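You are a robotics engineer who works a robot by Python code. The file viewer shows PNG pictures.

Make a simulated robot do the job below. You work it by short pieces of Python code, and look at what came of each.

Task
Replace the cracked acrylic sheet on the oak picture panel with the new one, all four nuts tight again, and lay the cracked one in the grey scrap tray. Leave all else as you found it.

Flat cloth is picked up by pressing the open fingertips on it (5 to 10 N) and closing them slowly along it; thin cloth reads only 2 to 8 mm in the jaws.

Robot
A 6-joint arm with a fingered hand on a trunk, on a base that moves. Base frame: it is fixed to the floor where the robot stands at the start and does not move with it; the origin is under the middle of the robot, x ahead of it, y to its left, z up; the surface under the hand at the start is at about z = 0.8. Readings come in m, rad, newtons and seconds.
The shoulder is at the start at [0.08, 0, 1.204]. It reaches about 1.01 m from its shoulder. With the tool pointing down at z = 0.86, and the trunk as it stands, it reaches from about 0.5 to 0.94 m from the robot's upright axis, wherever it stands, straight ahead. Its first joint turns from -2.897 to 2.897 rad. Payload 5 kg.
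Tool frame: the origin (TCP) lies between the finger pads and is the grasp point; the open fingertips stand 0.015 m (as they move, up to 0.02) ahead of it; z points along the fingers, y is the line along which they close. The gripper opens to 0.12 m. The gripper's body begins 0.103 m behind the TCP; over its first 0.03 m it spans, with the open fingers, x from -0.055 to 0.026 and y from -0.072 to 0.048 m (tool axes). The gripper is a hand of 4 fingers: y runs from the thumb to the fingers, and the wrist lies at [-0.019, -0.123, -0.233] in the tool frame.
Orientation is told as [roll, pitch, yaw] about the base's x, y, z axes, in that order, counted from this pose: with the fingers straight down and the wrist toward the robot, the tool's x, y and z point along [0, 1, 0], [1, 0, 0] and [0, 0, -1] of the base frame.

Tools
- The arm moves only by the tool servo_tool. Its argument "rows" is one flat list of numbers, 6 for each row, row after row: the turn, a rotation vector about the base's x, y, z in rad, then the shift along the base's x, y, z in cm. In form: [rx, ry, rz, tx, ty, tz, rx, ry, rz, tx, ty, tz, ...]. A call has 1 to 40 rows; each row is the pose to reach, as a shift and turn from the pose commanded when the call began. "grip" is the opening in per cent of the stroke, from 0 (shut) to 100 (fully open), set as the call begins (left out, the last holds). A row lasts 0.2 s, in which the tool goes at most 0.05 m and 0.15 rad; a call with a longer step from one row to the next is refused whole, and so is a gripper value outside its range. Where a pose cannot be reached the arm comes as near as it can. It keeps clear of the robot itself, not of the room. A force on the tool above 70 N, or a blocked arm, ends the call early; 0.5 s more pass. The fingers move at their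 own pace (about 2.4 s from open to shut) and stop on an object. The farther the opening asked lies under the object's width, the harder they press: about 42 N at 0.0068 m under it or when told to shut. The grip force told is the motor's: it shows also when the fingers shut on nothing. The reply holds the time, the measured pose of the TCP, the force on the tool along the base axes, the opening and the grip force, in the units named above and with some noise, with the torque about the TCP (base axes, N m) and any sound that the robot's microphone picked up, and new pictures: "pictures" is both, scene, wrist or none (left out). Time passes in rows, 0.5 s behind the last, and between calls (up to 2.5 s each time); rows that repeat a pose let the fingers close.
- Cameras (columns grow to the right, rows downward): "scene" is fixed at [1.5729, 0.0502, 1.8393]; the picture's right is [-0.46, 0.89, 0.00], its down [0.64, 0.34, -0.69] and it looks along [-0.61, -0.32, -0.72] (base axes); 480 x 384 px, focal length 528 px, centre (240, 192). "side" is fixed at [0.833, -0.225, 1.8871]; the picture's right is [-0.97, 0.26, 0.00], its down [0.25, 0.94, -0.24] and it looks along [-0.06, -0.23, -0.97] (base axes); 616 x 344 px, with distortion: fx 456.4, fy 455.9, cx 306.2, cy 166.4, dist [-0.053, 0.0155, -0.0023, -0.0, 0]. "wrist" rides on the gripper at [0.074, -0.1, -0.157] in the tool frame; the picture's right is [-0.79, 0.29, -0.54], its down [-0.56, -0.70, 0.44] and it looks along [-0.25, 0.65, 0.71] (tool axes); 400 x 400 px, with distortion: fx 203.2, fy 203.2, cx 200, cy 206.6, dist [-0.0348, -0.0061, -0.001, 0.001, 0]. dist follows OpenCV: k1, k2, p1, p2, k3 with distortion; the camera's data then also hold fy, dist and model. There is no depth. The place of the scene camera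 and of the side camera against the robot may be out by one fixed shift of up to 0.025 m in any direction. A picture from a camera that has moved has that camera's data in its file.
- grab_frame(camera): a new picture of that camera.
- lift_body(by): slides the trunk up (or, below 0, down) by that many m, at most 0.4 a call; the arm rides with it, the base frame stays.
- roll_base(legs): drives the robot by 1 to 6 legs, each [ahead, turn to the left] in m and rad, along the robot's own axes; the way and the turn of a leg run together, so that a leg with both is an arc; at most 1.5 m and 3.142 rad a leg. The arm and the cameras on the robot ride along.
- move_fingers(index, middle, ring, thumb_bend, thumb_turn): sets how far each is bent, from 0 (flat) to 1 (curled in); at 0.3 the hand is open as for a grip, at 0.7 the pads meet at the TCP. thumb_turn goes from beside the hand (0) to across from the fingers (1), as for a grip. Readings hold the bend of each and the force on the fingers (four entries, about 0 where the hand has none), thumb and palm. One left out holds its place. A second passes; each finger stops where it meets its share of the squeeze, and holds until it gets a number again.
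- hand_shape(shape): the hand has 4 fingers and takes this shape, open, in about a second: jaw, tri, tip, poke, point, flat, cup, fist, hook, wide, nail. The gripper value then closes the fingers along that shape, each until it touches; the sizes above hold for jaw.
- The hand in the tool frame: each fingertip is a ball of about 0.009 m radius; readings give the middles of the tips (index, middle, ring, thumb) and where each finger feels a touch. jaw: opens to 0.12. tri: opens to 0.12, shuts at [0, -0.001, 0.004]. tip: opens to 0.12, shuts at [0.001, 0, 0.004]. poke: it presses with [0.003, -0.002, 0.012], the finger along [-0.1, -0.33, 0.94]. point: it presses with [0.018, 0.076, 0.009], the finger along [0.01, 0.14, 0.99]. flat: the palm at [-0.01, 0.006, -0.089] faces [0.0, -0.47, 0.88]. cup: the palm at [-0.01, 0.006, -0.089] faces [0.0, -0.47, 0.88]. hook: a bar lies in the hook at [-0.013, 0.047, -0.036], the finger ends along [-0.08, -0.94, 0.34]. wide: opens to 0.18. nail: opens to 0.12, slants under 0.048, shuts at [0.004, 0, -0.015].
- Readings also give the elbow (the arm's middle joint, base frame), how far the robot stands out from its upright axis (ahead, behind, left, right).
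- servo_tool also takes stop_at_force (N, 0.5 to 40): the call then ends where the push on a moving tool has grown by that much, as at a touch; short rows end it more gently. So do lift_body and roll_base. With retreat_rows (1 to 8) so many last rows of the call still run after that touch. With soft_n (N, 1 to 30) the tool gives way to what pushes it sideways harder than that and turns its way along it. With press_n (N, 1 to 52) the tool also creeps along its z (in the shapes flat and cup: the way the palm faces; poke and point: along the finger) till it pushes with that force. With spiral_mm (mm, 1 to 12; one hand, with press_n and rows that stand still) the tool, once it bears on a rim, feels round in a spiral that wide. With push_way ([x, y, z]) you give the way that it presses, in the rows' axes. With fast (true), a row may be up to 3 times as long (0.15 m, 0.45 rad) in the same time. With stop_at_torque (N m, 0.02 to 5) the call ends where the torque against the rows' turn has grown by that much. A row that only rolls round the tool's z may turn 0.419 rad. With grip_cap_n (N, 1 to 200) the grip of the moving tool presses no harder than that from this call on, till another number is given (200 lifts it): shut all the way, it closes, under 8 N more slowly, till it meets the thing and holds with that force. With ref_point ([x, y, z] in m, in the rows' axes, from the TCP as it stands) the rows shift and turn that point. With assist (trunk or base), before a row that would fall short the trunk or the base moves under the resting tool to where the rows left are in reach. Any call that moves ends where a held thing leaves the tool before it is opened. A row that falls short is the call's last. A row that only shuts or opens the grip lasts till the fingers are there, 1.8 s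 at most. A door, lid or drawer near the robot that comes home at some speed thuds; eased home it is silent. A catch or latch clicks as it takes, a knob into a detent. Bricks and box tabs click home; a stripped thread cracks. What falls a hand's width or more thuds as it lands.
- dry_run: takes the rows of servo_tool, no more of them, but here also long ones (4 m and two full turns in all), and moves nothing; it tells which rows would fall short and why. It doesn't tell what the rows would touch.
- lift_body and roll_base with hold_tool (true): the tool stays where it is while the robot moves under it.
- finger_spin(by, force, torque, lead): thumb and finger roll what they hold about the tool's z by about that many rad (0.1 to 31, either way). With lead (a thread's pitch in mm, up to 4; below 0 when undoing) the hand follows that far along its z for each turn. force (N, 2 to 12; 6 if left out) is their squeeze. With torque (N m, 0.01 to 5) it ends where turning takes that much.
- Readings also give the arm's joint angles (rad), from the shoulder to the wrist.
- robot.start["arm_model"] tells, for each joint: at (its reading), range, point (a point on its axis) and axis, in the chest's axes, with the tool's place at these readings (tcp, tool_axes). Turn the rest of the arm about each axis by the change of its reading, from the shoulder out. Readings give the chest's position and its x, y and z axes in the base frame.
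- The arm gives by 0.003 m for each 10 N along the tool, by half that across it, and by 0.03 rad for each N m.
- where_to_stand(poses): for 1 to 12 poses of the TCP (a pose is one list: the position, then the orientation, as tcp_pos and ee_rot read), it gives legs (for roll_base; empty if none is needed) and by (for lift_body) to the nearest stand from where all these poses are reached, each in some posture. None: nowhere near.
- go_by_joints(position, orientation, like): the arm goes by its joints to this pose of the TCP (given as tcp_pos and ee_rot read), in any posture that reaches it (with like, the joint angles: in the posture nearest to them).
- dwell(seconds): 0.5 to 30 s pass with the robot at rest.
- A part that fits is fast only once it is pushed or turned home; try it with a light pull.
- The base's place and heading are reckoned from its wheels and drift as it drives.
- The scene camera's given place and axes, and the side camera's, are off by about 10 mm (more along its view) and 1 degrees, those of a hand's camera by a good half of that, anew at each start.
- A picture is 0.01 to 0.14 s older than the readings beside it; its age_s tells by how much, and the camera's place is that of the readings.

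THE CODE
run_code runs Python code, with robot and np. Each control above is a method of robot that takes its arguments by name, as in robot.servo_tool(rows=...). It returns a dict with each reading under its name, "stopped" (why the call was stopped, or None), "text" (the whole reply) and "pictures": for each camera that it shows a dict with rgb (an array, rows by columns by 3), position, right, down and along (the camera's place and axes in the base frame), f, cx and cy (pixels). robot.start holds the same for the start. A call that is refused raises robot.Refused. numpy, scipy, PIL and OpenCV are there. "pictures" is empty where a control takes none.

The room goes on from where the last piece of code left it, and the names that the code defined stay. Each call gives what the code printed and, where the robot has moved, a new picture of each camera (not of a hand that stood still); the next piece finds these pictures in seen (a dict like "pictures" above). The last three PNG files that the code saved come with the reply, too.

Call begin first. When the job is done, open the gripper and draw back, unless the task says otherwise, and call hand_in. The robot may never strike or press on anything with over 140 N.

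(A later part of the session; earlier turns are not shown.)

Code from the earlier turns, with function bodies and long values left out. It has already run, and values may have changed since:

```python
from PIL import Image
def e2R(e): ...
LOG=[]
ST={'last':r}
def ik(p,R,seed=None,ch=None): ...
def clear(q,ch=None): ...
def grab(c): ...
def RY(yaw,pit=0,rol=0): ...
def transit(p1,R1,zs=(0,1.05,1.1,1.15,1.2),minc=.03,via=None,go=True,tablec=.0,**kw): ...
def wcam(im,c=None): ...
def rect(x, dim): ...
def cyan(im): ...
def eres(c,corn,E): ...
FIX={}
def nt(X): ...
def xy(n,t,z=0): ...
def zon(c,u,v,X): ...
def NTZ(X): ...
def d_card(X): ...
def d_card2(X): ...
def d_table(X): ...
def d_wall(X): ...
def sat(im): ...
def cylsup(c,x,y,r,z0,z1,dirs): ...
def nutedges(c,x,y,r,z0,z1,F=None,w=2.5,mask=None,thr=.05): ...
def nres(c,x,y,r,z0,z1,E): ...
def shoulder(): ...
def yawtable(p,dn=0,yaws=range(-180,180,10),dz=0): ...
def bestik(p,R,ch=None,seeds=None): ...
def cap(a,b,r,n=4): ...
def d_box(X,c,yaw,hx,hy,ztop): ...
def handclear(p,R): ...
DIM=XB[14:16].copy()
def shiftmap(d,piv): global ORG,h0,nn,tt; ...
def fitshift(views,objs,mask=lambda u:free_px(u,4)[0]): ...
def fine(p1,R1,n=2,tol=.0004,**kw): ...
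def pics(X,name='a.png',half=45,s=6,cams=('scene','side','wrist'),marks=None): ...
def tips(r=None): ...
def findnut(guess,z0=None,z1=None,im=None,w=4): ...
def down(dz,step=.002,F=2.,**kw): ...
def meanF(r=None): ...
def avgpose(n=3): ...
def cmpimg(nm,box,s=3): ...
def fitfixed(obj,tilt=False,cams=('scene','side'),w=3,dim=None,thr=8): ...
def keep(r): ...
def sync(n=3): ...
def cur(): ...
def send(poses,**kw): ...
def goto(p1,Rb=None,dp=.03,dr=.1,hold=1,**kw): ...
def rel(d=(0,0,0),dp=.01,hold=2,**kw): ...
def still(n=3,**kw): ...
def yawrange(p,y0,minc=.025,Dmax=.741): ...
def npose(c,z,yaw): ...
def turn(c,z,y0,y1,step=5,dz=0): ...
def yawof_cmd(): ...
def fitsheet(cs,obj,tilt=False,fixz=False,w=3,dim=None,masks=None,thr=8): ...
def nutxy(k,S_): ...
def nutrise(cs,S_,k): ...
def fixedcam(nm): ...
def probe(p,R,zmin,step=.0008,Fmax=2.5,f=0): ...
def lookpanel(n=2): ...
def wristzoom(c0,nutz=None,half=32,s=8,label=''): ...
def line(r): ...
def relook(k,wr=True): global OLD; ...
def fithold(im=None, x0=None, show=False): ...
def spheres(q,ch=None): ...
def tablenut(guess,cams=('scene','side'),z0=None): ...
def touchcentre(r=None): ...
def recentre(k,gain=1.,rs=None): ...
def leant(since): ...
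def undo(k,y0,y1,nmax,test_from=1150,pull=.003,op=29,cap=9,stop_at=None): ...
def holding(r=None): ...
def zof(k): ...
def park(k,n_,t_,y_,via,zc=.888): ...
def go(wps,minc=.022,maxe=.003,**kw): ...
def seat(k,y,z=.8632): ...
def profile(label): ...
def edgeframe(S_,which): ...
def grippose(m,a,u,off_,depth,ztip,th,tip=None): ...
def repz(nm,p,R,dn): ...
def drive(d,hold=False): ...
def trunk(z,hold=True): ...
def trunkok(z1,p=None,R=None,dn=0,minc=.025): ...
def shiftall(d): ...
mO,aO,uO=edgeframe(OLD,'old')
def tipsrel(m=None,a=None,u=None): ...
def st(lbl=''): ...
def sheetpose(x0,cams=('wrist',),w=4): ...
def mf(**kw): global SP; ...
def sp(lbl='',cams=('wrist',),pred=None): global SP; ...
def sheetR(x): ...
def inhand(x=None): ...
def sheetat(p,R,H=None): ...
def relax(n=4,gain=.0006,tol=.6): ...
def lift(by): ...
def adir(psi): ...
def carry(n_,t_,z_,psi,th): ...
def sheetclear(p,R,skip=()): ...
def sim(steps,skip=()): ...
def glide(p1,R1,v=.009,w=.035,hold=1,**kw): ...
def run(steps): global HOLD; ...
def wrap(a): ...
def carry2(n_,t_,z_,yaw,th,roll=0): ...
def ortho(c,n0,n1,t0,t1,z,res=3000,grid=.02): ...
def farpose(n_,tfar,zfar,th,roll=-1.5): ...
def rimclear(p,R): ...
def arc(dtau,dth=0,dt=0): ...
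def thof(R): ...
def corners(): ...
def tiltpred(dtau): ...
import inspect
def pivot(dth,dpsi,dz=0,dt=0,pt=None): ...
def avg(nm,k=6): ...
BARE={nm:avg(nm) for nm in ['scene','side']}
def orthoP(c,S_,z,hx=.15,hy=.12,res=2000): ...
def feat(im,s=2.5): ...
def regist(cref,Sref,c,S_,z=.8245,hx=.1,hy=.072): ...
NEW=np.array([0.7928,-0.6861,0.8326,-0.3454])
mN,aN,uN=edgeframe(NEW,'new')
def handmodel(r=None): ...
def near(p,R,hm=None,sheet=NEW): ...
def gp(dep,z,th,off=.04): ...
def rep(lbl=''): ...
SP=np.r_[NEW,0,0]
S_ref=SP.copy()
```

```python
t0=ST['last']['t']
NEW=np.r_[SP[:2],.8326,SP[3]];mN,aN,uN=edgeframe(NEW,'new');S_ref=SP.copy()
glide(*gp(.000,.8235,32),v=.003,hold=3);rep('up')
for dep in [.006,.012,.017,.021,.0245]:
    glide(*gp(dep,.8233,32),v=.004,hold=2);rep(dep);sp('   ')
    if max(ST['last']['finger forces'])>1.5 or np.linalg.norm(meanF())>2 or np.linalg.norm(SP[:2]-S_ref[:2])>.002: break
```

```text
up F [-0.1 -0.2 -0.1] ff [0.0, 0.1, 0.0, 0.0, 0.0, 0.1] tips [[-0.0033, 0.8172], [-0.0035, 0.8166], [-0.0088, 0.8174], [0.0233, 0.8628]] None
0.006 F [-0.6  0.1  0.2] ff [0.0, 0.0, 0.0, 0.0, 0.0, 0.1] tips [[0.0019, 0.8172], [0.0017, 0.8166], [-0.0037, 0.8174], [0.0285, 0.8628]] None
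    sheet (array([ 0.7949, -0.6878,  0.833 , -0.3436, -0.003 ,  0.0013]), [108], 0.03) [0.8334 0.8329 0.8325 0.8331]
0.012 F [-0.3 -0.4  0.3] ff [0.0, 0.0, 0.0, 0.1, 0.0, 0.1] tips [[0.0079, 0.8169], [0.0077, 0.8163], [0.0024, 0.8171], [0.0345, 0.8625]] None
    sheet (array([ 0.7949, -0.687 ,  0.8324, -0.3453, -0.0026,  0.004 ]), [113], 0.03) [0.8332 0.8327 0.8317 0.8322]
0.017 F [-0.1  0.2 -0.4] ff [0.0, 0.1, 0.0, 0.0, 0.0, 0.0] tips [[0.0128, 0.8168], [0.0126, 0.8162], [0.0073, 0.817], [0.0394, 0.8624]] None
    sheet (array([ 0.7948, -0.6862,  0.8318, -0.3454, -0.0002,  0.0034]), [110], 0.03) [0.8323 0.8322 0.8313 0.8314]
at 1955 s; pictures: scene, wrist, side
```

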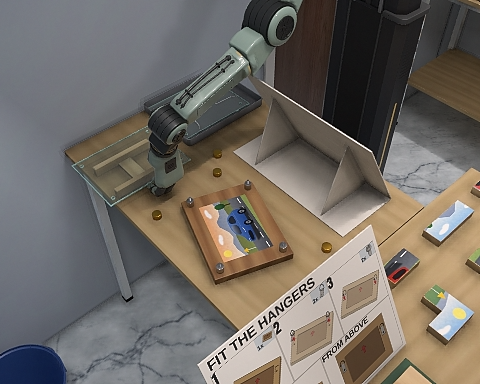

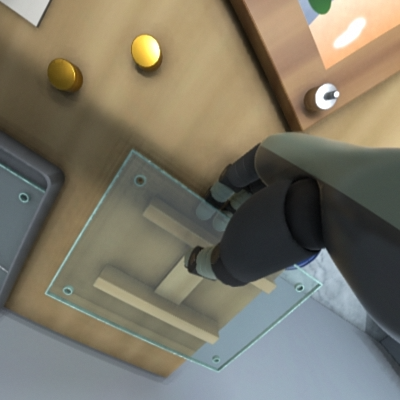

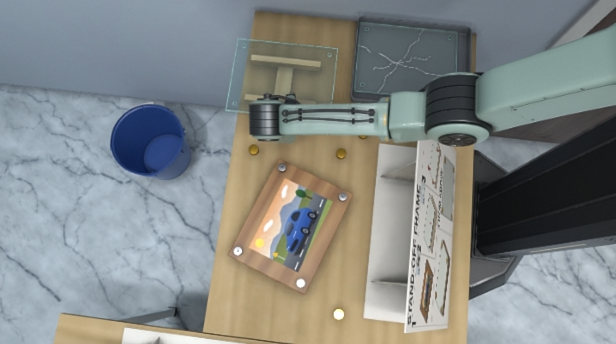

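```python
idx=[i for i,l in enumerate(LOG) if l.get('shape')=='fingers']
last=None
for i in idx:
    l=LOG[i]
    if l['t']>1800: break
    T=np.array(l['tcp_pos'])+np.array(l['fingertips'])@e2R(l['ee_rot']).T
    key=(tuple(l['bend']),round(thof(e2R(l['ee_rot']))))
    if key!=last: print(l['t'],'th %.0f'%thof(e2R(l['ee_rot'])),l['bend'],l['finger forces'][:5],np.c_[(T-mO)@uO,(T-mO)@aO,T[:,2]][[0,1,3]].round(3).tolist())
    last=key
```

```text
0, 0.0, 0.01, 0.0] [0.0, 0.1, 0.1, 0.0, 0.0] [[0.142, 0.049, 0.985], [0.142, 0.017, 0.982], [0.056, 0.229, 1.075]]
186.0 th 79 [0.0, 0.0, 0.0, 0.01, 0.0] [0.0, 0.0, 0.1, 0.0, 0.1] [[-0.104, -0.045, 0.998], [-0.134, -0.04, 0.989], [0.073, 0.022, 1.106]]
189.1 th 90 [0.0, 0.0, 0.0, 0.01, 0.0] [0.1, 0.0, 0.0, 0.1, 0.1] [[-0.028, -0.039, 1.059], [-0.05, -0.061, 1.053], [0.023, 0.158, 1.137]]
1706.4 th -4 [0.45, 0.45, 0.45, 0.81, 1.0] [0.0, 0.0, 0.0, 0.0, 0.0] [[-0.005, -0.001, 1.402], [-0.007, -0.005, 1.381], [0.008, 0.032, 1.387]]
1708.0 th -4 [0.45, 0.45, 0.45, 0.82, 1.0] [0.1, 0.0, 0.0, 0.0, 0.0] [[-0.005, -0.001, 1.402], [-0.007, -0.005, 1.381], [0.002, 0.03, 1.389]]
1709.6 th -4 [0.45, 0.45, 0.45, 0.84, 1.0] [0.1, 0.0, 0.0, 0.0, 0.0] [[-0.005, -0.001, 1.402], [-0.007, -0.005, 1.381], [-0.002, 0.031, 1.39]]
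1711.2 th -4 [0.45, 0.45, 0.45, 0.86, 1.0] [0.0, 0.1, 0.0, 0.0, 0.1] [[-0.005, -0.001, 1.402], [-0.007, -0.005, 1.381], [-0.006, 0.029, 1.393]]
1713.2 th -4 [0.45, 0.45, 0.45, 1.0, 0.75] [0.1, 0.0, 0.1, 0.1, 0.0] [[-0.005, -0.001, 1.402], [-0.007, -0.005, 1.381], [-0.01, 0.031, 1.399]]
1713.9 th -4 [0.45, 0.45, 0.45, 1.0, 0.63] [0.0, 0.0, 0.0, 0.0, 0.0] [[-0.005, -0.001, 1.402], [-0.007, -0.005, 1.381], [-0.008, 0.035, 1.408]]
1715.2 th -4 [0.55, 0.55, 0.55, 0.76, 0.99] [0.0, 0.0, 0.0, 0.0, 0.0] [[0.003, 0.01, 1.397], [0.002, 0.005, 1.375], [0.02, 0.037, 1.386]]
1715.9 th -4 [0.55, 0.55, 0.55, 0.77, 1.0] [0.0, 0.0, 0.0, 0.1, 0.0] [[0.003, 0.01, 1.397], [0.002, 0.005, 1.375], [0.018, 0.034, 1.382]]
1716.7 th -4 [0.62, 0.62, 0.62, 0.71, 1.0] [0.0, 0.1, 0.0, 0.0, 0.1] [[0.011, 0.018, 1.393], [0.008, 0.012, 1.372], [0.028, 0.039, 1.377]]
1718.3 th -4 [0.68, 0.68, 0.68, 0.6, 1.0] [0.0, 0.0, 0.0, 0.1, 0.0] [[0.016, 0.024, 1.39], [0.013, 0.019, 1.37], [0.037, 0.051, 1.372]]
1720.2 th -4 [0.5, 0.5, 0.48, 0.68, 1.0] [0.1, 0.1, 0.1, 0.0, 0.0] [[0.001, 0.007, 1.399], [-0.004, -0.001, 1.378], [0.03, 0.041, 1.375]]
1723.9 th 70 [0.5, 0.5, 0.48, 0.68, 1.0] [0.0, 0.0, 0.1, 0.0, 0.0] [[-0.024, -0.009, 1.258], [-0.044, -0.017, 1.258], [-0.048, 0.034, 1.24]]
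1726.4 th 75 [0.5, 0.5, 0.48, 0.68, 1.0] [0.0, 0.1, 0.0, 0.0, 0.0] [[-0.001, 0.042, 1.083], [-0.023, 0.042, 1.083], [-0.009, 0.092, 1.097]]
1728.2 th 45 [0.5, 0.5, 0.48, 0.68, 1.0] [0.0, 0.1, 0.0, 0.0, 0.0] [[0.01, 0.088, 1.0], [-0.012, 0.088, 0.999], [0.002, 0.124, 1.036]]
1732.5 th 35 [0.5, 0.5, 0.48, 0.68, 1.0] [0.0, 0.0, 0.0, 0.1, 0.0] [[0.038, -0.009, 0.956], [0.016, -0.009, 0.955], [0.03, 0.02, 0.998]]
1734.1 th 32 [0.5, 0.5, 0.48, 0.68, 1.0] [0.1, 0.0, 0.1, 0.0, 0.0] [[0.039, -0.021, 0.897], [0.017, -0.021, 0.897], [0.031, 0.006, 0.941]]
1737.9 th 30 [0.5, 0.5, 0.48, 0.68, 1.0] [0.1, 0.0, 0.0, 0.0, 0.0] [[0.038, -0.022, 0.898], [0.016, -0.022, 0.898], [0.03, 0.004, 0.943]]
1751.3 th 31 [0.5, 0.51, 0.48, 0.68, 1.0] [0.6, 9.9, 0.0, 0.1, 0.0] [[0.041, 0.01, 0.836], [0.019, 0.006, 0.837], [0.033, 0.035, 0.881]]
1752.6 th 30 [0.5, 0.48, 0.48, 0.68, 1.0] [1.2, 6.4, 0.1, 0.0, 0.1] [[0.042, 0.009, 0.838], [0.018, 0.004, 0.835], [0.033, 0.034, 0.883]]
1753.9 th 30 [0.5, 0.5, 0.48, 0.68, 1.0] [0.8, 0.0, 0.1, 0.0, 0.0] [[0.041, 0.01, 0.837], [0.014, 0.009, 0.837], [0.033, 0.034, 0.882]]
1755.2 th 30 [0.53, 0.53, 0.48, 0.68, 1.0] [0.0, 1.3, 0.0, 0.1, 0.0] [[0.04, 0.014, 0.843], [0.015, 0.018, 0.844], [0.032, 0.039, 0.886]]
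1756.6 th 30 [0.51, 0.51, 0.48, 0.68, 1.0] [0.8, 3.2, 0.0, 0.0, 0.1] [[0.041, 0.017, 0.841], [0.019, 0.017, 0.841], [0.031, 0.043, 0.885]]
1757.9 th 30 [0.47, 0.52, 0.48, 0.68, 1.0] [0.3, 3.3, 0.1, 0.0, 0.0] [[0.038, 0.019, 0.837], [0.02, 0.019, 0.843], [0.031, 0.047, 0.886]]
1759.3 th 30 [0.47, 0.49, 0.48, 0.8, 1.0] [0.9, 3.4, 0.0, 0.1, 0.0] [[0.039, 0.019, 0.837], [0.019, 0.022, 0.838], [0.038, 0.026, 0.869]]
1759.9 th 30 [0.54, 0.51, 0.48, 0.8, 1.0] [1.4, 2.8, 0.1, 0.1, 0.0] [[0.04, 0.024, 0.846], [0.018, 0.018, 0.841], [0.036, 0.025, 0.869]]
1761.3 th 30 [0.51, 0.5, 0.48, 0.84, 1.0] [3.2, 3.8, 0.0, 0.0, 2.5] [[0.039, 0.019, 0.844], [0.022, 0.017, 0.841], [0.04, 0.012, 0.866]]
1761.9 th 30 [0.5, 0.49, 0.48, 0.84, 1.0] [2.5, 2.3, 0.0, 0.1, 2.0] [[0.038, 0.018, 0.841], [0.017, 0.022, 0.839], [0.041, 0.012, 0.863]]
1763.1 th 30 [0.49, 0.51, 0.5, 0.84, 1.0] [3.2, 3.0, 0.9, 0.1, 5.3] [[0.036, 0.018, 0.84], [0.016, 0.022, 0.841], [0.039, 0.013, 0.863]]
1763.7 th 30 [0.52, 0.53, 0.5, 0.84, 1.0] [5.9, 0.0, 0.1, 0.1, 2.4] [[0.041, 0.022, 0.842], [0.017, 0.021, 0.843], [0.038, 0.013, 0.864]]
1764.6 th 30 [0.53, 0.52, 0.51, 0.79, 1.0] [27.0, 2.5, 1.1, 0.1, 38.2] [[0.04, 0.02, 0.847], [0.018, 0.02, 0.847], [0.038, 0.014, 0.866]]
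1766.5 th 30 [0.51, 0.52, 0.5, 0.79, 1.0] [5.2, 0.7, 0.0, 0.1, 4.7] [[0.038, 0.021, 0.842], [0.017, 0.022, 0.842], [0.036, 0.019, 0.863]]
1767.1 th 30 [0.52, 0.52, 0.5, 0.8, 1.0] [7.5, 0.3, 0.1, 0.1, 7.7] [[0.04, 0.02, 0.843], [0.019, 0.021, 0.844], [0.038, 0.017, 0.864]]
1768.4 th 30 [0.49, 0.52, 0.5, 0.77, 1.0] [1.0, 0.6, 0.0, 0.0, 0.1] [[0.043, 0.02, 0.839], [0.018, 0.022, 0.842], [0.033, 0.041, 0.878]]
1769.0 th 30 [0.5, 0.52, 0.5, 0.77, 1.0] [0.8, 0.4, 0.1, 0.1, 0.0] [[0.042, 0.021, 0.84], [0.017, 0.021, 0.842], [0.033, 0.041, 0.878]]
1770.3 th 30 [0.51, 0.48, 0.47, 0.77, 1.0] [0.8, 6.1, 0.0, 0.0, 0.0] [[0.046, 0.022, 0.844], [0.018, 0.021, 0.84], [0.034, 0.042, 0.881]]
1770.9 th 30 [0.49, 0.5, 0.47, 0.77, 1.0] [2.6, 4.7, 0.1, 0.1, 0.0] [[0.039, 0.021, 0.84], [0.016, 0.02, 0.84], [0.032, 0.041, 0.878]]
1772.6 th 27 [0.52, 0.5, 0.47, 0.77, 1.0] [1.1, 0.0, 0.1, 0.1, 0.1] [[0.044, 0.024, 0.847], [0.017, 0.024, 0.843], [0.034, 0.042, 0.883]]
1774.3 th 24 [0.45, 0.48, 0.47, 0.77, 1.0] [0.0, 1.3, 0.0, 0.1, 0.1] [[0.043, 0.019, 0.838], [0.017, 0.022, 0.842], [0.033, 0.039, 0.885]]
1776.0 th 20 [0.51, 0.49, 0.47, 0.77, 1.0] [1.3, 0.0, 0.0, 0.0, 0.0] [[0.044, 0.023, 0.85], [0.017, 0.022, 0.846], [0.034, 0.036, 0.89]]
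1777.2 th 20 [0.5, 0.5, 0.47, 0.77, 1.0] [0.9, 0.4, 0.0, 0.0, 0.0] [[0.042, 0.024, 0.849], [0.017, 0.023, 0.849], [0.034, 0.037, 0.89]]
1778.7 th 20 [0.49, 0.47, 0.47, 0.87, 1.0] [3.0, 0.0, 0.1, 0.0, 1.5] [[0.046, 0.022, 0.846], [0.02, 0.021, 0.845], [0.041, 0.008, 0.868]]
1780.5 th 20 [0.48, 0.49, 0.49, 0.87, 1.0] [2.0, 1.5, 2.2, 0.1, 4.1] [[0.041, 0.022, 0.845], [0.019, 0.022, 0.846], [0.04, 0.007, 0.867]]
1781.1 th 20 [0.5, 0.51, 0.5, 0.84, 1.0] [0.7, 2.6, 0.7, 0.0, 2.7] [[0.041, 0.022, 0.849], [0.019, 0.021, 0.849], [0.04, 0.008, 0.871]]
1782.0 th 21 [0.52, 0.53, 0.52, 0.84, 1.0] [3.2, 10.2, 2.6, 0.0, 13.4] [[0.041, 0.023, 0.85], [0.018, 0.021, 0.852], [0.041, 0.01, 0.87]]
1784.6 th 20 [0.51, 0.52, 0.52, 0.85, 1.0] [5.9, 6.7, 1.3, 0.0, 13.1] [[0.04, 0.021, 0.849], [0.019, 0.022, 0.852], [0.039, 0.009, 0.87]]
1785.2 th 20 [0.51, 0.53, 0.54, 0.86, 1.0] [5.8, 6.8, 0.4, 0.0, 10.9] [[0.041, 0.022, 0.85], [0.019, 0.025, 0.852], [0.042, 0.01, 0.869]]
1786.2 th 20 [0.51, 0.53, 0.53, 0.85, 1.0] [9.7, 11.3, 0.0, 0.0, 19.6] [[0.04, 0.023, 0.851], [0.019, 0.025, 0.853], [0.041, 0.01, 0.87]]
1788.1 th 20 [0.51, 0.54, 0.53, 0.85, 1.0] [9.7, 10.8, 0.0, 0.0, 19.0] [[0.04, 0.025, 0.857], [0.018, 0.026, 0.859], [0.04, 0.012, 0.876]]
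1792.8 th 20 [0.51, 0.51, 0.51, 0.84, 1.0] [8.6, 6.0, 0.1, 0.1, 12.1] [[0.037, 0.023, 0.866], [0.015, 0.025, 0.867], [0.039, 0.012, 0.886]]
1793.6 th 20 [0.51, 0.54, 0.51, 0.84, 1.0] [9.3, 9.3, 0.0, 0.0, 16.6] [[0.038, 0.024, 0.867], [0.016, 0.024, 0.87], [0.039, 0.012, 0.886]]
1794.4 th 20 [0.51, 0.53, 0.52, 0.85, 1.0] [8.4, 6.5, 0.0, 0.1, 12.6] [[0.039, 0.024, 0.866], [0.017, 0.024, 0.868], [0.04, 0.011, 0.886]]
1795.2 th 20 [0.51, 0.52, 0.5, 0.86, 1.0] [9.0, 5.5, 0.0, 0.0, 12.0] [[0.038, 0.024, 0.866], [0.016, 0.024, 0.866], [0.039, 0.011, 0.886]]
1796.5 th 20 [0.51, 0.5, 0.5, 0.84, 1.0] [8.7, 3.9, 0.1, 0.1, 10.8] [[0.038, 0.023, 0.866], [0.016, 0.024, 0.865], [0.038, 0.01, 0.885]]
1797.3 th 20 [0.51, 0.51, 0.5, 0.84, 1.0] [9.9, 4.8, 0.0, 0.0, 12.3] [[0.039, 0.023, 0.866], [0.016, 0.022, 0.867], [0.038, 0.01, 0.885]]
1799.9 th 20 [0.5, 0.51, 0.5, 0.84, 1.0] [10.3, 4.7, 0.0, 0.0, 12.4] [[0.04, 0.026, 0.876], [0.018, 0.024, 0.877], [0.042, 0.013, 0.895]]
at 1955 s; pictures: none, as the robot has not moved
```

```python
t0=ST['last']['t']
def rep(lbl=''):
    r=ST['last'];print(lbl,'F',meanF().round(1),'ff',r['finger forces'][:5],'bend',r['bend'][:4],'tips',np.round(tipsrel(mN,aN,uN),4).tolist(),r.get('touch'))
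for dep in [.022,.0265]:
    glide(*gp(dep,.8233,32),v=.004,hold=2);rep(dep);sp('   ')
    assert max(ST['last']['finger forces'])<1.5
for dep,z,th in [(.0265,.828,31),(.026,.833,27),(.026,.837,24)]:
    glide(*gp(dep,z,th),v=.003,w=.02,hold=2);rep((z,th));sp('   ')
    if max(ST['last']['finger forces'])>4 or np.linalg.norm(meanF())>3: break
```

```text
0.022 F [ 0.   0.2 -0.9] ff [0.9, 0.0, 0.1, 0.0, 0.0] bend [0.5, 0.49, 0.47, 0.69] tips [[0.0419, 0.019, 0.8188], [0.0178, 0.0178, 0.8157], [-0.0024, 0.0125, 0.8165], [0.0331, 0.0445, 0.862]] [[0.0084, 0.0378, -0.0132], None, None, None]
    sheet (array([ 0.7947, -0.6903,  0.8335, -0.3363,  0.0088,  0.004 ]), [107], 0.03) [0.8332 0.8349 0.8339 0.8321]
0.0265 F [-0.   0.3 -0.8] ff [0.8, 0.0, 0.1, 0.1, 0.0] bend [0.52, 0.49, 0.47, 0.69] tips [[0.0419, 0.0232, 0.8203], [0.0181, 0.0225, 0.817], [-0.002, 0.0171, 0.8178], [0.0334, 0.0492, 0.8633]] [[0.0105, 0.0374, -0.0171], None, None, None]
    sheet (array([ 0.7915, -0.6931,  0.8336, -0.3325, -0.001 ,  0.0046]), [109], 0.03) [0.8343 0.8341 0.8329 0.8331]
(0.828, 31) F [ 0.1  0.3 -0.4] ff [0.8, 0.1, 0.0, 0.0, 0.1] bend [0.46, 0.49, 0.47, 0.69] tips [[0.0401, 0.0208, 0.8184], [0.0183, 0.0231, 0.8216], [-0.0018, 0.0178, 0.8222], [0.0335, 0.0491, 0.8684]] [[0.0092, 0.0398, -0.0138], None, None, None]
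    sheet (array([ 0.7916, -0.6943,  0.8334, -0.3305,  0.0245,  0.0025]), [106], 0.04) [0.8313 0.8362 0.8355 0.8307]
(0.833, 27) F [-0.1 -0.4 -0.6] ff [0.0, 0.9, 0.0, 0.0, 0.0] bend [0.48, 0.5, 0.47, 0.69] tips [[0.041, 0.0231, 0.8266], [0.0186, 0.0227, 0.8286], [-0.0028, 0.018, 0.8269], [0.0324, 0.046, 0.8751]] [None, [-0.0136, 0.0326, 0.0014], None, None]
    sheet (array([ 0.7916, -0.6979,  0.8363, -0.317 ,  0.053 , -0.0008]), [101], 0.04) [0.831  0.8415 0.8417 0.8312]
(0.837, 24) F [-0. -0. -1.] ff [0.9, 0.1, 0.1, 0.0, 0.0] bend [0.5, 0.49, 0.47, 0.69] tips [[0.0401, 0.0231, 0.831], [0.0184, 0.0226, 0.8291], [-0.0035, 0.0178, 0.829], [0.0318, 0.0432, 0.8787]] [[0.0078, 0.0326, 0.0014], None, None, None]
    sheet (array([ 0.792 , -0.6968,  0.8373, -0.3191,  0.0819,  0.0029]), [107], 0.04) [0.8296 0.8458 0.8451 0.8288]
at 1963 s; pictures: scene, wrist, side
```

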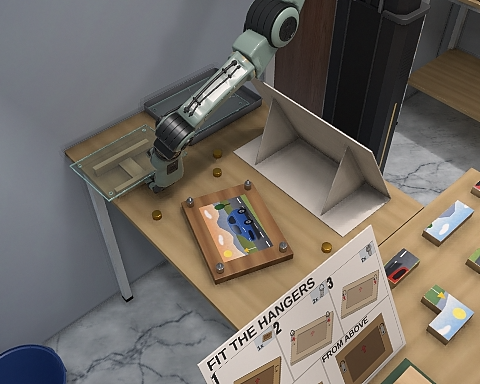

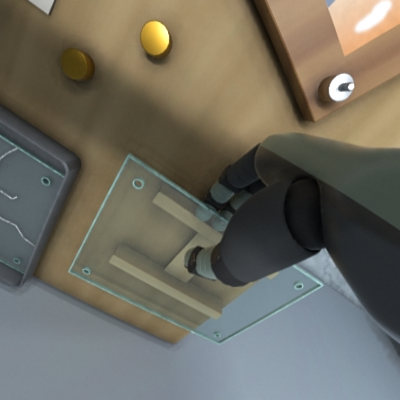

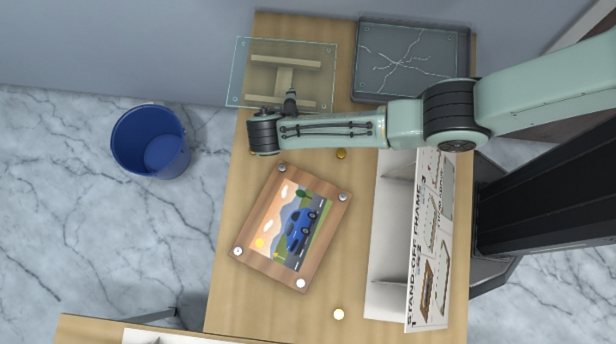

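```python
t0=ST['last']['t']
glide(*gp(.014,.836,25),v=.004,hold=0);glide(*gp(.013,.8235,31),v=.004,w=.03,hold=1)
keep(robot.move_fingers(index=.455));still(3);rep('down');sp('down',pred=np.r_[NEW,0,0])
f=fitfixed(np.r_[SP[:2],.8326,SP[3]],w=4);print(f)
NEW0=np.array([0.7928,-0.6861,0.8326,-0.3454]);m0,a0,u0=edgeframe(NEW0,'new')
NEW=np.r_[SP[:2],.8326,SP[3]];mN,aN,uN=edgeframe(NEW,'new');print('edge moved',(mN+uN*.03-m0)@a0);rep()
pics(mN+uN*.03,half=30,s=8)
```

```text
down F [-0.2  0.1  0.1] ff [0.0, 0.0, 0.1, 0.0, 0.0] bend [0.45, 0.49, 0.47, 0.69] tips [[0.0393, 0.0056, 0.8122], [0.017, 0.008, 0.8171], [-0.0036, 0.0038, 0.8174], [0.0316, 0.035, 0.8637]] None
down sheet (array([ 0.7917, -0.6976,  0.8328, -0.3237,  0.0006,  0.0012]), [115], 0.05) [0.8329 0.833  0.8327 0.8326]
(array([ 0.7909, -0.6975,  0.8329, -0.3222]), [92, 75], 0.08)
edge moved 0.011811825726773846
 F [-0.2  0.1  0.1] ff [0.0, 0.0, 0.1, 0.0, 0.0] bend [0.45, 0.49, 0.47, 0.69] tips [[0.0383, -0.0046, 0.8122], [0.016, -0.0018, 0.8171], [-0.0046, -0.0055, 0.8174], [0.0312, 0.0249, 0.8637]] None
at 1967 s; pictures: scene, wrist, side, a.png
```

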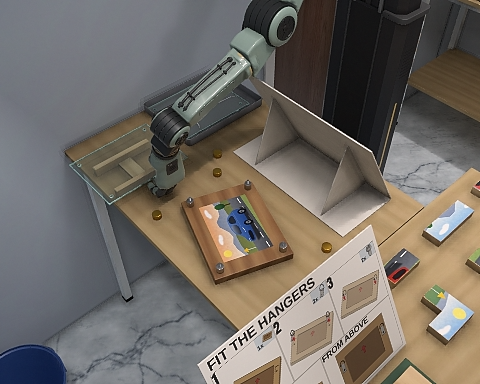

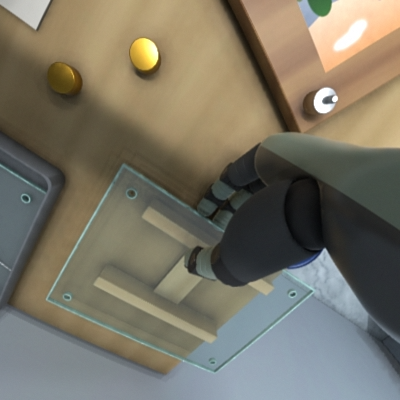

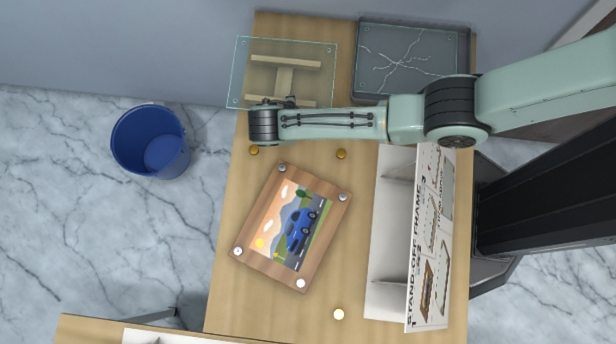

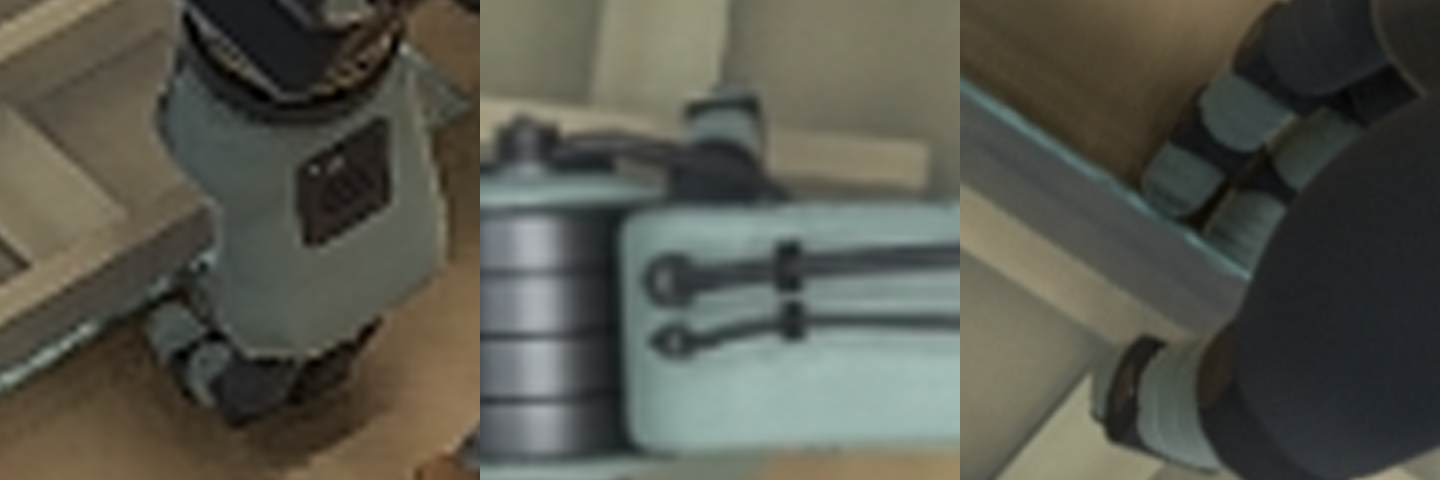

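```python
c=wcam(grab('wrist'))
a=ortho(c,.84,1.06,-.40,-.24,.8286,res=4000,grid=.01)
b=ortho(dict(FIX['side'],rgb=BARE['side']['rgb']),.84,1.06,-.40,-.24,.8286,res=4000,grid=.01)
Image.fromarray(np.vstack([a,b])).save('a.png');print(nt(mN),[nt(x).round(4) for x in tips()])
```

```text
[ 0.9788 -0.287   0.8326] [array([ 0.9404, -0.2833,  0.8122]), array([ 0.9628, -0.2856,  0.8171]), array([ 0.9833, -0.2814,  0.8174]), array([ 0.9482, -0.3126,  0.8637])]
at 1967 s; pictures: a.png
```

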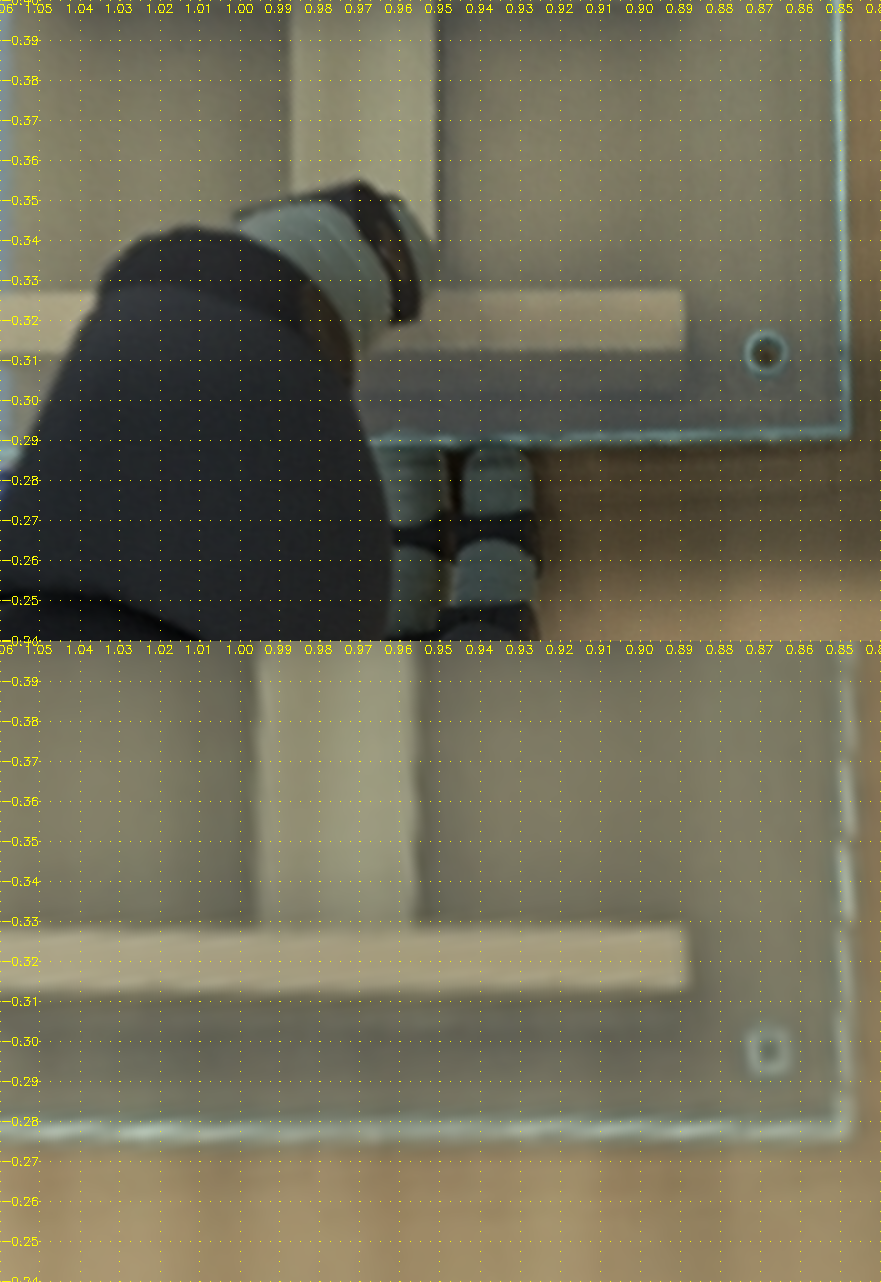

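```python
t0=ST['last']['t']
def depth():
    R=sheetR(SP);Y=(tips()-SP[:3])@R;return np.c_[-Y[:,0],.1-Y[:,1],Y[:,2]].round(4)
glide(*gp(.006,.824,31),v=.004,hold=0);glide(*gp(.0165,.824,31),v=.003,hold=2);rep('in');sp('in');print(depth())
assert max(ST['last']['finger forces'])<1.5
glide(*gp(.0165,.834,26),v=.004,w=.03,hold=0);glide(*gp(.0165,.846,24),v=.004,w=.03,hold=1);rep('up');x=SP.copy();x[2]=.839;x[4]=.12;sp('up',pred=x);print(depth())
```

```text
in F [ 0.3  0.  -0. ] ff [0.1, 0.0, 0.2, 0.1, 0.1] bend [0.45, 0.49, 0.47, 0.69] tips [[0.0397, 0.0098, 0.8124], [0.0173, 0.0122, 0.8173], [-0.0033, 0.008, 0.8176], [0.0319, 0.0391, 0.8639]] None
in sheet (array([ 0.7924, -0.6983,  0.8338, -0.3246, -0.0001,  0.0028]), [106], 0.03) [0.8342 0.8341 0.8334 0.8334]
[[ 0.0405  0.0093 -0.0215]
 [ 0.0181  0.0117 -0.0165]
 [-0.0024  0.0075 -0.0162]
 [ 0.0329  0.0386  0.0301]]
up F [-0.9 -0.1 -1. ] ff [0.0, 0.9, 0.0, 0.0, 0.0] bend [0.45, 0.49, 0.47, 0.69] tips [[0.0383, 0.0102, 0.8327], [0.0175, 0.0128, 0.8375], [-0.0046, 0.0078, 0.8377], [0.0306, 0.0332, 0.8874]] [None, [-0.0135, 0.0335, 0.0028], None, None]
up sheet (array([ 0.7921, -0.6987,  0.8378, -0.327 ,  0.1222,  0.0009]), [112], 0.05) [0.8259 0.8501 0.8498 0.8256]
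[[ 0.0393  0.0107 -0.0162]
 [ 0.0185  0.0126 -0.0111]
 [-0.0036  0.0075 -0.0115]
 [ 0.0315  0.0268  0.0409]]
at 1972 s; pictures: scene, wrist, side
```

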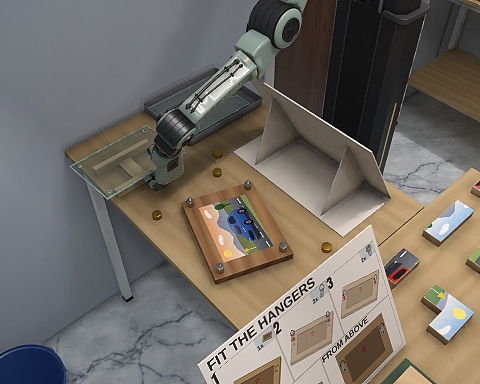

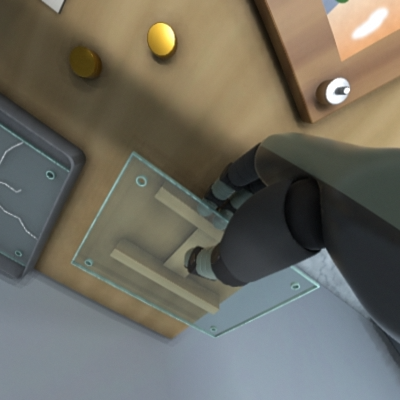

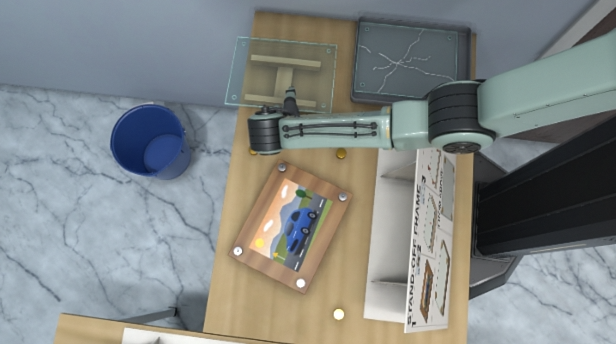

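```python
t0=ST['last']['t']
keep(robot.move_fingers(index=.48))
glide(*gp(.0165,.850,24),v=.004,hold=0)
glide(*gp(.027,.850,24),v=.006,hold=2);rep('deeper');x=SP.copy();x[2]=.84;x[4]=.16;sp('deeper',pred=x);print(depth())
```

```text
deeper F [-0.2  0.5 -0.4] ff [0.1, 0.7, 0.1, 0.0, 0.0] bend [0.48, 0.49, 0.47, 0.69] tips [[0.0404, 0.0224, 0.8401], [0.0191, 0.0241, 0.8417], [-0.0026, 0.0172, 0.8411], [0.0325, 0.0435, 0.8912]] [None, [-0.0137, 0.0332, 0.0043], None, None]
deeper sheet (array([ 0.7886, -0.7112,  0.8392, -0.3163,  0.1763, -0.0008]), [103], 0.05) [0.8217 0.8565 0.8567 0.8219]
[[ 0.0411  0.0094 -0.0152]
 [ 0.0197  0.011  -0.0133]
 [-0.0019  0.0044 -0.0151]
 [ 0.0333  0.0212  0.0388]]
at 1975 s; pictures: scene, wrist, side
```

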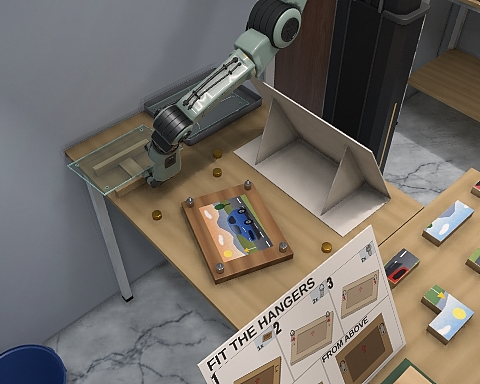

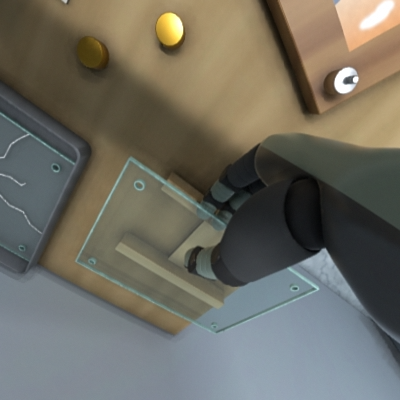

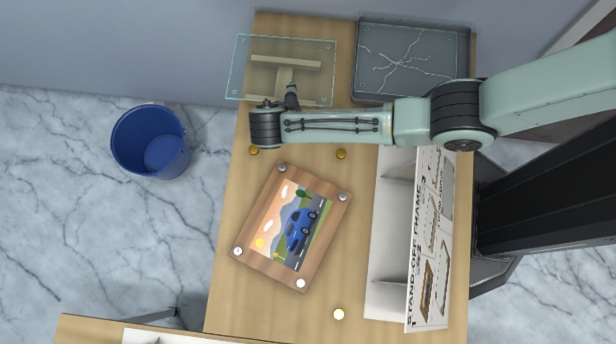

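```python
TH={};IX={};MD={}
for l in LOG:
    if l.get('shape')=='fingers' and l['t']>1700 and max(l['finger forces'])<.3:
        b=l['bend']
        if b[4]>.98: TH[b[3]]=l['fingertips'][3]
        IX[b[0]]=l['fingertips'][0];MD[b[1]]=l['fingertips'][1]
for D in (TH,IX,MD): print(sorted(D.items()),'\n')
print([nt(x).round(4) for x in rect(SP,DIM)],[nt(x).round(4) for x in tips()])
```

```text
[(0.51, [0.0002, -0.0403, 0.0042]), (0.6, [0.0008, -0.0254, 0.0038]), (0.68, [-0.0004, -0.0129, 0.0044]), (0.69, [-0.0005, -0.0127, 0.0034]), (0.71, [0.0009, -0.0096, 0.0044]), (0.76, [0.0076, -0.0005, 0.0002]), (0.77, [0.0023, 0.0018, -0.0001]), (0.81, [0.0046, 0.0121, -0.0055]), (0.82, [0.0059, 0.0167, -0.0089]), (0.84, [0.0064, 0.0191, -0.0121]), (0.86, [0.0081, 0.0235, -0.0142])] 

[(0.34, [0.009, 0.059, 0.0068]), (0.42, [0.0075, 0.0501, 0.0071]), (0.45, [0.0073, 0.0466, 0.0048]), (0.48, [0.0079, 0.0413, 0.0045]), (0.49, [0.0084, 0.0406, 0.0049]), (0.5, [0.0078, 0.0386, 0.0046]), (0.53, [0.008, 0.0346, 0.0045]), (0.55, [0.0081, 0.0328, 0.005]), (0.62, [0.0071, 0.0211, 0.0057]), (0.68, [0.0066, 0.0125, 0.0052])] 

[(0.45, [-0.0135, 0.0454, 0.0053]), (0.49, [-0.0151, 0.0412, 0.0042]), (0.5, [-0.0132, 0.0396, 0.0036]), (0.53, [-0.0215, 0.0298, 0.01]), (0.55, [-0.0145, 0.0309, 0.0055]), (0.62, [-0.0149, 0.0211, 0.0053]), (0.68, [-0.0143, 0.0121, 0.0048])] 

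[array([ 0.8562, -0.5027,  0.8217]), array([ 0.8501, -0.3072,  0.8565]), array([ 1.1095, -0.2991,  0.8567]), array([ 1.1156, -0.4946,  0.8219])] [array([ 0.9389, -0.3103,  0.8401]), array([ 0.9603, -0.3116,  0.8417]), array([ 0.9818, -0.3041,  0.8411]), array([ 0.9474, -0.3312,  0.8912])]
at 1975 s; pictures: none, as the robot has not moved
```

```python
t0=ST['last']['t']
for dep,z,th in [(.0215,.8455,24),(.0175,.838,26),(.0165,.831,29),(.0165,.826,31)]:
    glide(*gp(dep,z,th),v=.003,w=.03,hold=1);rep((dep,z,th));print('   ',[nt(x).round(4) for x in tips()[:2]])
    x=SP.copy();x[4]=max(0,(tips()[1,2]+.009-.8286)/.13);x[2]=.8326+x[4]*.036;sp('   ',pred=x);print('   ',depth()[:2].tolist())
    if max(ST['last']['finger forces'])>4 or np.linalg.norm(meanF())>3: break
```

```text
(0.0215, 0.8455, 24) F [ 0.   0.2 -0.4] ff [0.6, 0.0, 0.0, 0.1, 0.0] bend [0.48, 0.45, 0.47, 0.69] tips [[0.0389, 0.0173, 0.8355], [0.0198, 0.0133, 0.8325], [-0.0042, 0.0122, 0.8365], [0.0309, 0.0384, 0.8866]] [[0.0082, 0.034, 0.0031], None, None, None]
    [array([ 0.9404, -0.3052,  0.8355]), array([ 0.9594, -0.3008,  0.8325])]
    sheet (array([ 0.7885, -0.7129,  0.8371, -0.3299,  0.137 ,  0.0006]), [105], 0.06) [0.8236 0.8507 0.8506 0.8234]
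    [[0.0412, 0.0031, -0.0149], [0.0222, -0.0006, -0.0185]]
(0.0175, 0.838, 26) F [-0.2  0.8 -0.6] ff [0.1, 1.0, 0.0, 0.1, 0.0] bend [0.42, 0.49, 0.47, 0.69] tips [[0.0405, 0.0089, 0.8221], [0.0196, 0.0132, 0.8305], [-0.0026, 0.0069, 0.8304], [0.0325, 0.0346, 0.8798]] [None, [-0.013, 0.0347, 0.006], None, None]
    [array([ 0.9385, -0.2969,  0.8221]), array([ 0.9595, -0.3006,  0.8305])]
    sheet (array([ 0.7872, -0.7122,  0.8353, -0.3302,  0.0813,  0.0045]), [108], 0.04) [0.8278 0.844  0.8428 0.8267]
    [[0.0415, -0.0047, -0.022], [0.0206, -0.0013, -0.0132]]
(0.0165, 0.831, 29) F [0.1 0.1 0.1] ff [0.2, 0.7, 0.1, 0.0, 0.0] bend [0.48, 0.48, 0.47, 0.69] tips [[0.0388, 0.0108, 0.8244], [0.0158, 0.0123, 0.8236], [-0.0047, 0.0063, 0.8251], [0.0306, 0.0367, 0.8726]] [None, [-0.0155, 0.0341, 0.0049], None, None]
    [array([ 0.9402, -0.2987,  0.8244]), array([ 0.9633, -0.2996,  0.8236])]
    sheet (array([ 0.7882, -0.7145,  0.8333, -0.3383,  0.0203,  0.0008]), [118], 0.05) [0.8314 0.8354 0.8352 0.8312]
    [[0.0424, -0.0056, -0.0111], [0.0194, -0.0045, -0.0118]]
(0.0165, 0.826, 31) F [ 0.  -0.4  0.8] ff [0.1, 0.0, 0.1, 0.0, 0.0] bend [0.48, 0.47, 0.47, 0.69] tips [[0.0402, 0.0112, 0.8194], [0.0137, 0.0141, 0.8191], [-0.0033, 0.0067, 0.8202], [0.0318, 0.0386, 0.8669]] None
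    [array([ 0.9389, -0.2992,  0.8194]), array([ 0.9654, -0.3013,  0.8191])]
    sheet (array([ 0.7884, -0.7142,  0.831 , -0.3232, -0.0003,  0.0016]), [116], 0.05) [0.8312 0.8311 0.8307 0.8308]
    [[0.0422, -0.0057, -0.0116], [0.0158, -0.0028, -0.0119]]
at 1980 s; pictures: scene, wrist, side
```

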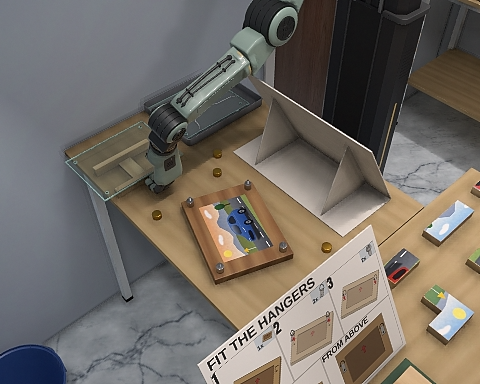

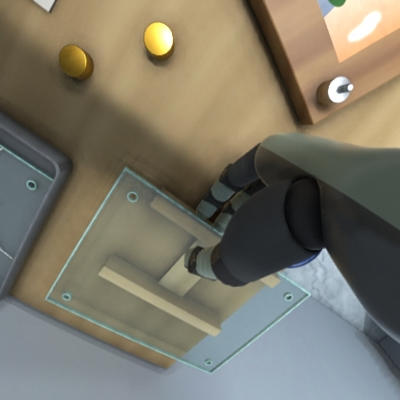

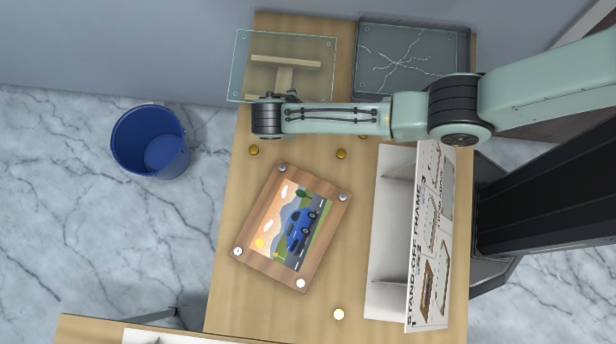

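```python
t0=ST['last']['t']
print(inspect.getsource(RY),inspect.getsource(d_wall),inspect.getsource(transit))
glide(*gp(.004,.827,33),v=.005,hold=0);glide(*gp(-.002,.86,40),v=.008,hold=0);glide(*gp(.01,.92,50),hold=2)
f=fitfixed(np.r_[SP[:2],.8326,SP[3]],w=4);print(f);NEW=f[0].copy();print([nt(x).round(4) for x in rect(NEW,DIM)])
PT=np.array([.018,.076,0.0])
def ppose(n_,t_,z_,yaw,pit=0,rol=0):
    R=RY(yaw,pit,rol);return xy(n_,t_,z_)-R@PT,R
for yaw in [0,-30,-45,-60,-75,-90]:
    for t_ in [-.52,-.46]:
        p,R=ppose(.98,t_,.83,yaw);q,e=ik(p,R,[0,.4,0,1.1,0,-1.3,-np.radians(yaw)]);print(yaw,t_,'%.4f'%e,q.round(2),clear(q))
```

```text
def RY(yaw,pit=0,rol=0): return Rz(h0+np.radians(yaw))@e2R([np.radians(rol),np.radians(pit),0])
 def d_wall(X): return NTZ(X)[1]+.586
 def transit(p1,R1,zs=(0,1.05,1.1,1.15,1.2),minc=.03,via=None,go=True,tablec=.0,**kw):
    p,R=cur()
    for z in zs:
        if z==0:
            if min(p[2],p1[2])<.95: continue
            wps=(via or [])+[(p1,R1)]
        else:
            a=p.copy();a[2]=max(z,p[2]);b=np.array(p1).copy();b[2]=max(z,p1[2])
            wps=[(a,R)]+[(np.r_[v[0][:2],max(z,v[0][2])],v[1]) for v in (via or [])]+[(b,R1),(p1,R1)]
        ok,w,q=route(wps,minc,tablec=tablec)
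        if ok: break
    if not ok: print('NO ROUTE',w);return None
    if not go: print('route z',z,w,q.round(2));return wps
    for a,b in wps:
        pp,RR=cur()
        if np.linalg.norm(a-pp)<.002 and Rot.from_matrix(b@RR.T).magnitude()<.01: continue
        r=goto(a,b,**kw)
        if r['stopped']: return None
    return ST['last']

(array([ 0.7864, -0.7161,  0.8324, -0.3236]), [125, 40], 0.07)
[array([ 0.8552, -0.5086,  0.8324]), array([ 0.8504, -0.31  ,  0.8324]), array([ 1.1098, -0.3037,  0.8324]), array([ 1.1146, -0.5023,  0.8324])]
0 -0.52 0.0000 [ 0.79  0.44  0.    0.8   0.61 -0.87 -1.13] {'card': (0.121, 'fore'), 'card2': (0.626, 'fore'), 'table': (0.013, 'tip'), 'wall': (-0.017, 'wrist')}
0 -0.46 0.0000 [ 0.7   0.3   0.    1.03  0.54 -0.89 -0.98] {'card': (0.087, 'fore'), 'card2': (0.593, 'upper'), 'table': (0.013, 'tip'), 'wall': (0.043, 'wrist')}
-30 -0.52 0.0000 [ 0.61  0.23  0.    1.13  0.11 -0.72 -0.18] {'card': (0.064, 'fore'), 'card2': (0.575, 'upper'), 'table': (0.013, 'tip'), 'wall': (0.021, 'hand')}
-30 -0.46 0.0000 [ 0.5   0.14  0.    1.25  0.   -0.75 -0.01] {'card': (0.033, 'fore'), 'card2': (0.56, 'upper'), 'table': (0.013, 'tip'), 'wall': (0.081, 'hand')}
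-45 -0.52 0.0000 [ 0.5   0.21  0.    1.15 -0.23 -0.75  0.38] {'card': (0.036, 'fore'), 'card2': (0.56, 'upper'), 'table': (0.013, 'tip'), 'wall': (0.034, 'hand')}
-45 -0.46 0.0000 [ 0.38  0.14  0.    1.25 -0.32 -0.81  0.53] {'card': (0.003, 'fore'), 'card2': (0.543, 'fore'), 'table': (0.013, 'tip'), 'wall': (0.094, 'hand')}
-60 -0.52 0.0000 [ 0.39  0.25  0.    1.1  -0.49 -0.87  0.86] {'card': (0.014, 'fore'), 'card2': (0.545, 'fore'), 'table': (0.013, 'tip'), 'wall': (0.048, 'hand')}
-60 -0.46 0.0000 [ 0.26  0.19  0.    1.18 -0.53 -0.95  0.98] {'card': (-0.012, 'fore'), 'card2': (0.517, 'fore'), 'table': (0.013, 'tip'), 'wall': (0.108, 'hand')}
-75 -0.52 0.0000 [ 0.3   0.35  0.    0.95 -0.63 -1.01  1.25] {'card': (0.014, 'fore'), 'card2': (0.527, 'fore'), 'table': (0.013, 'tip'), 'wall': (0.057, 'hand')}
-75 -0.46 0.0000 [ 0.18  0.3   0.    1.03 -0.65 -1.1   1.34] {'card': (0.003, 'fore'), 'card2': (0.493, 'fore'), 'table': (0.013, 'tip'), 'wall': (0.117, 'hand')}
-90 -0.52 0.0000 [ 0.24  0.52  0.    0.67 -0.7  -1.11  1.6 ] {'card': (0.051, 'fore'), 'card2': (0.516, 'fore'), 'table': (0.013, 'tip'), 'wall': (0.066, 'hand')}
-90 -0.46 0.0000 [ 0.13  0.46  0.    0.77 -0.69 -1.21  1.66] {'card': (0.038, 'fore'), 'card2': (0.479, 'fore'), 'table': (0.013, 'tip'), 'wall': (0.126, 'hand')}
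at 1985 s; pictures: scene, wrist, side
```

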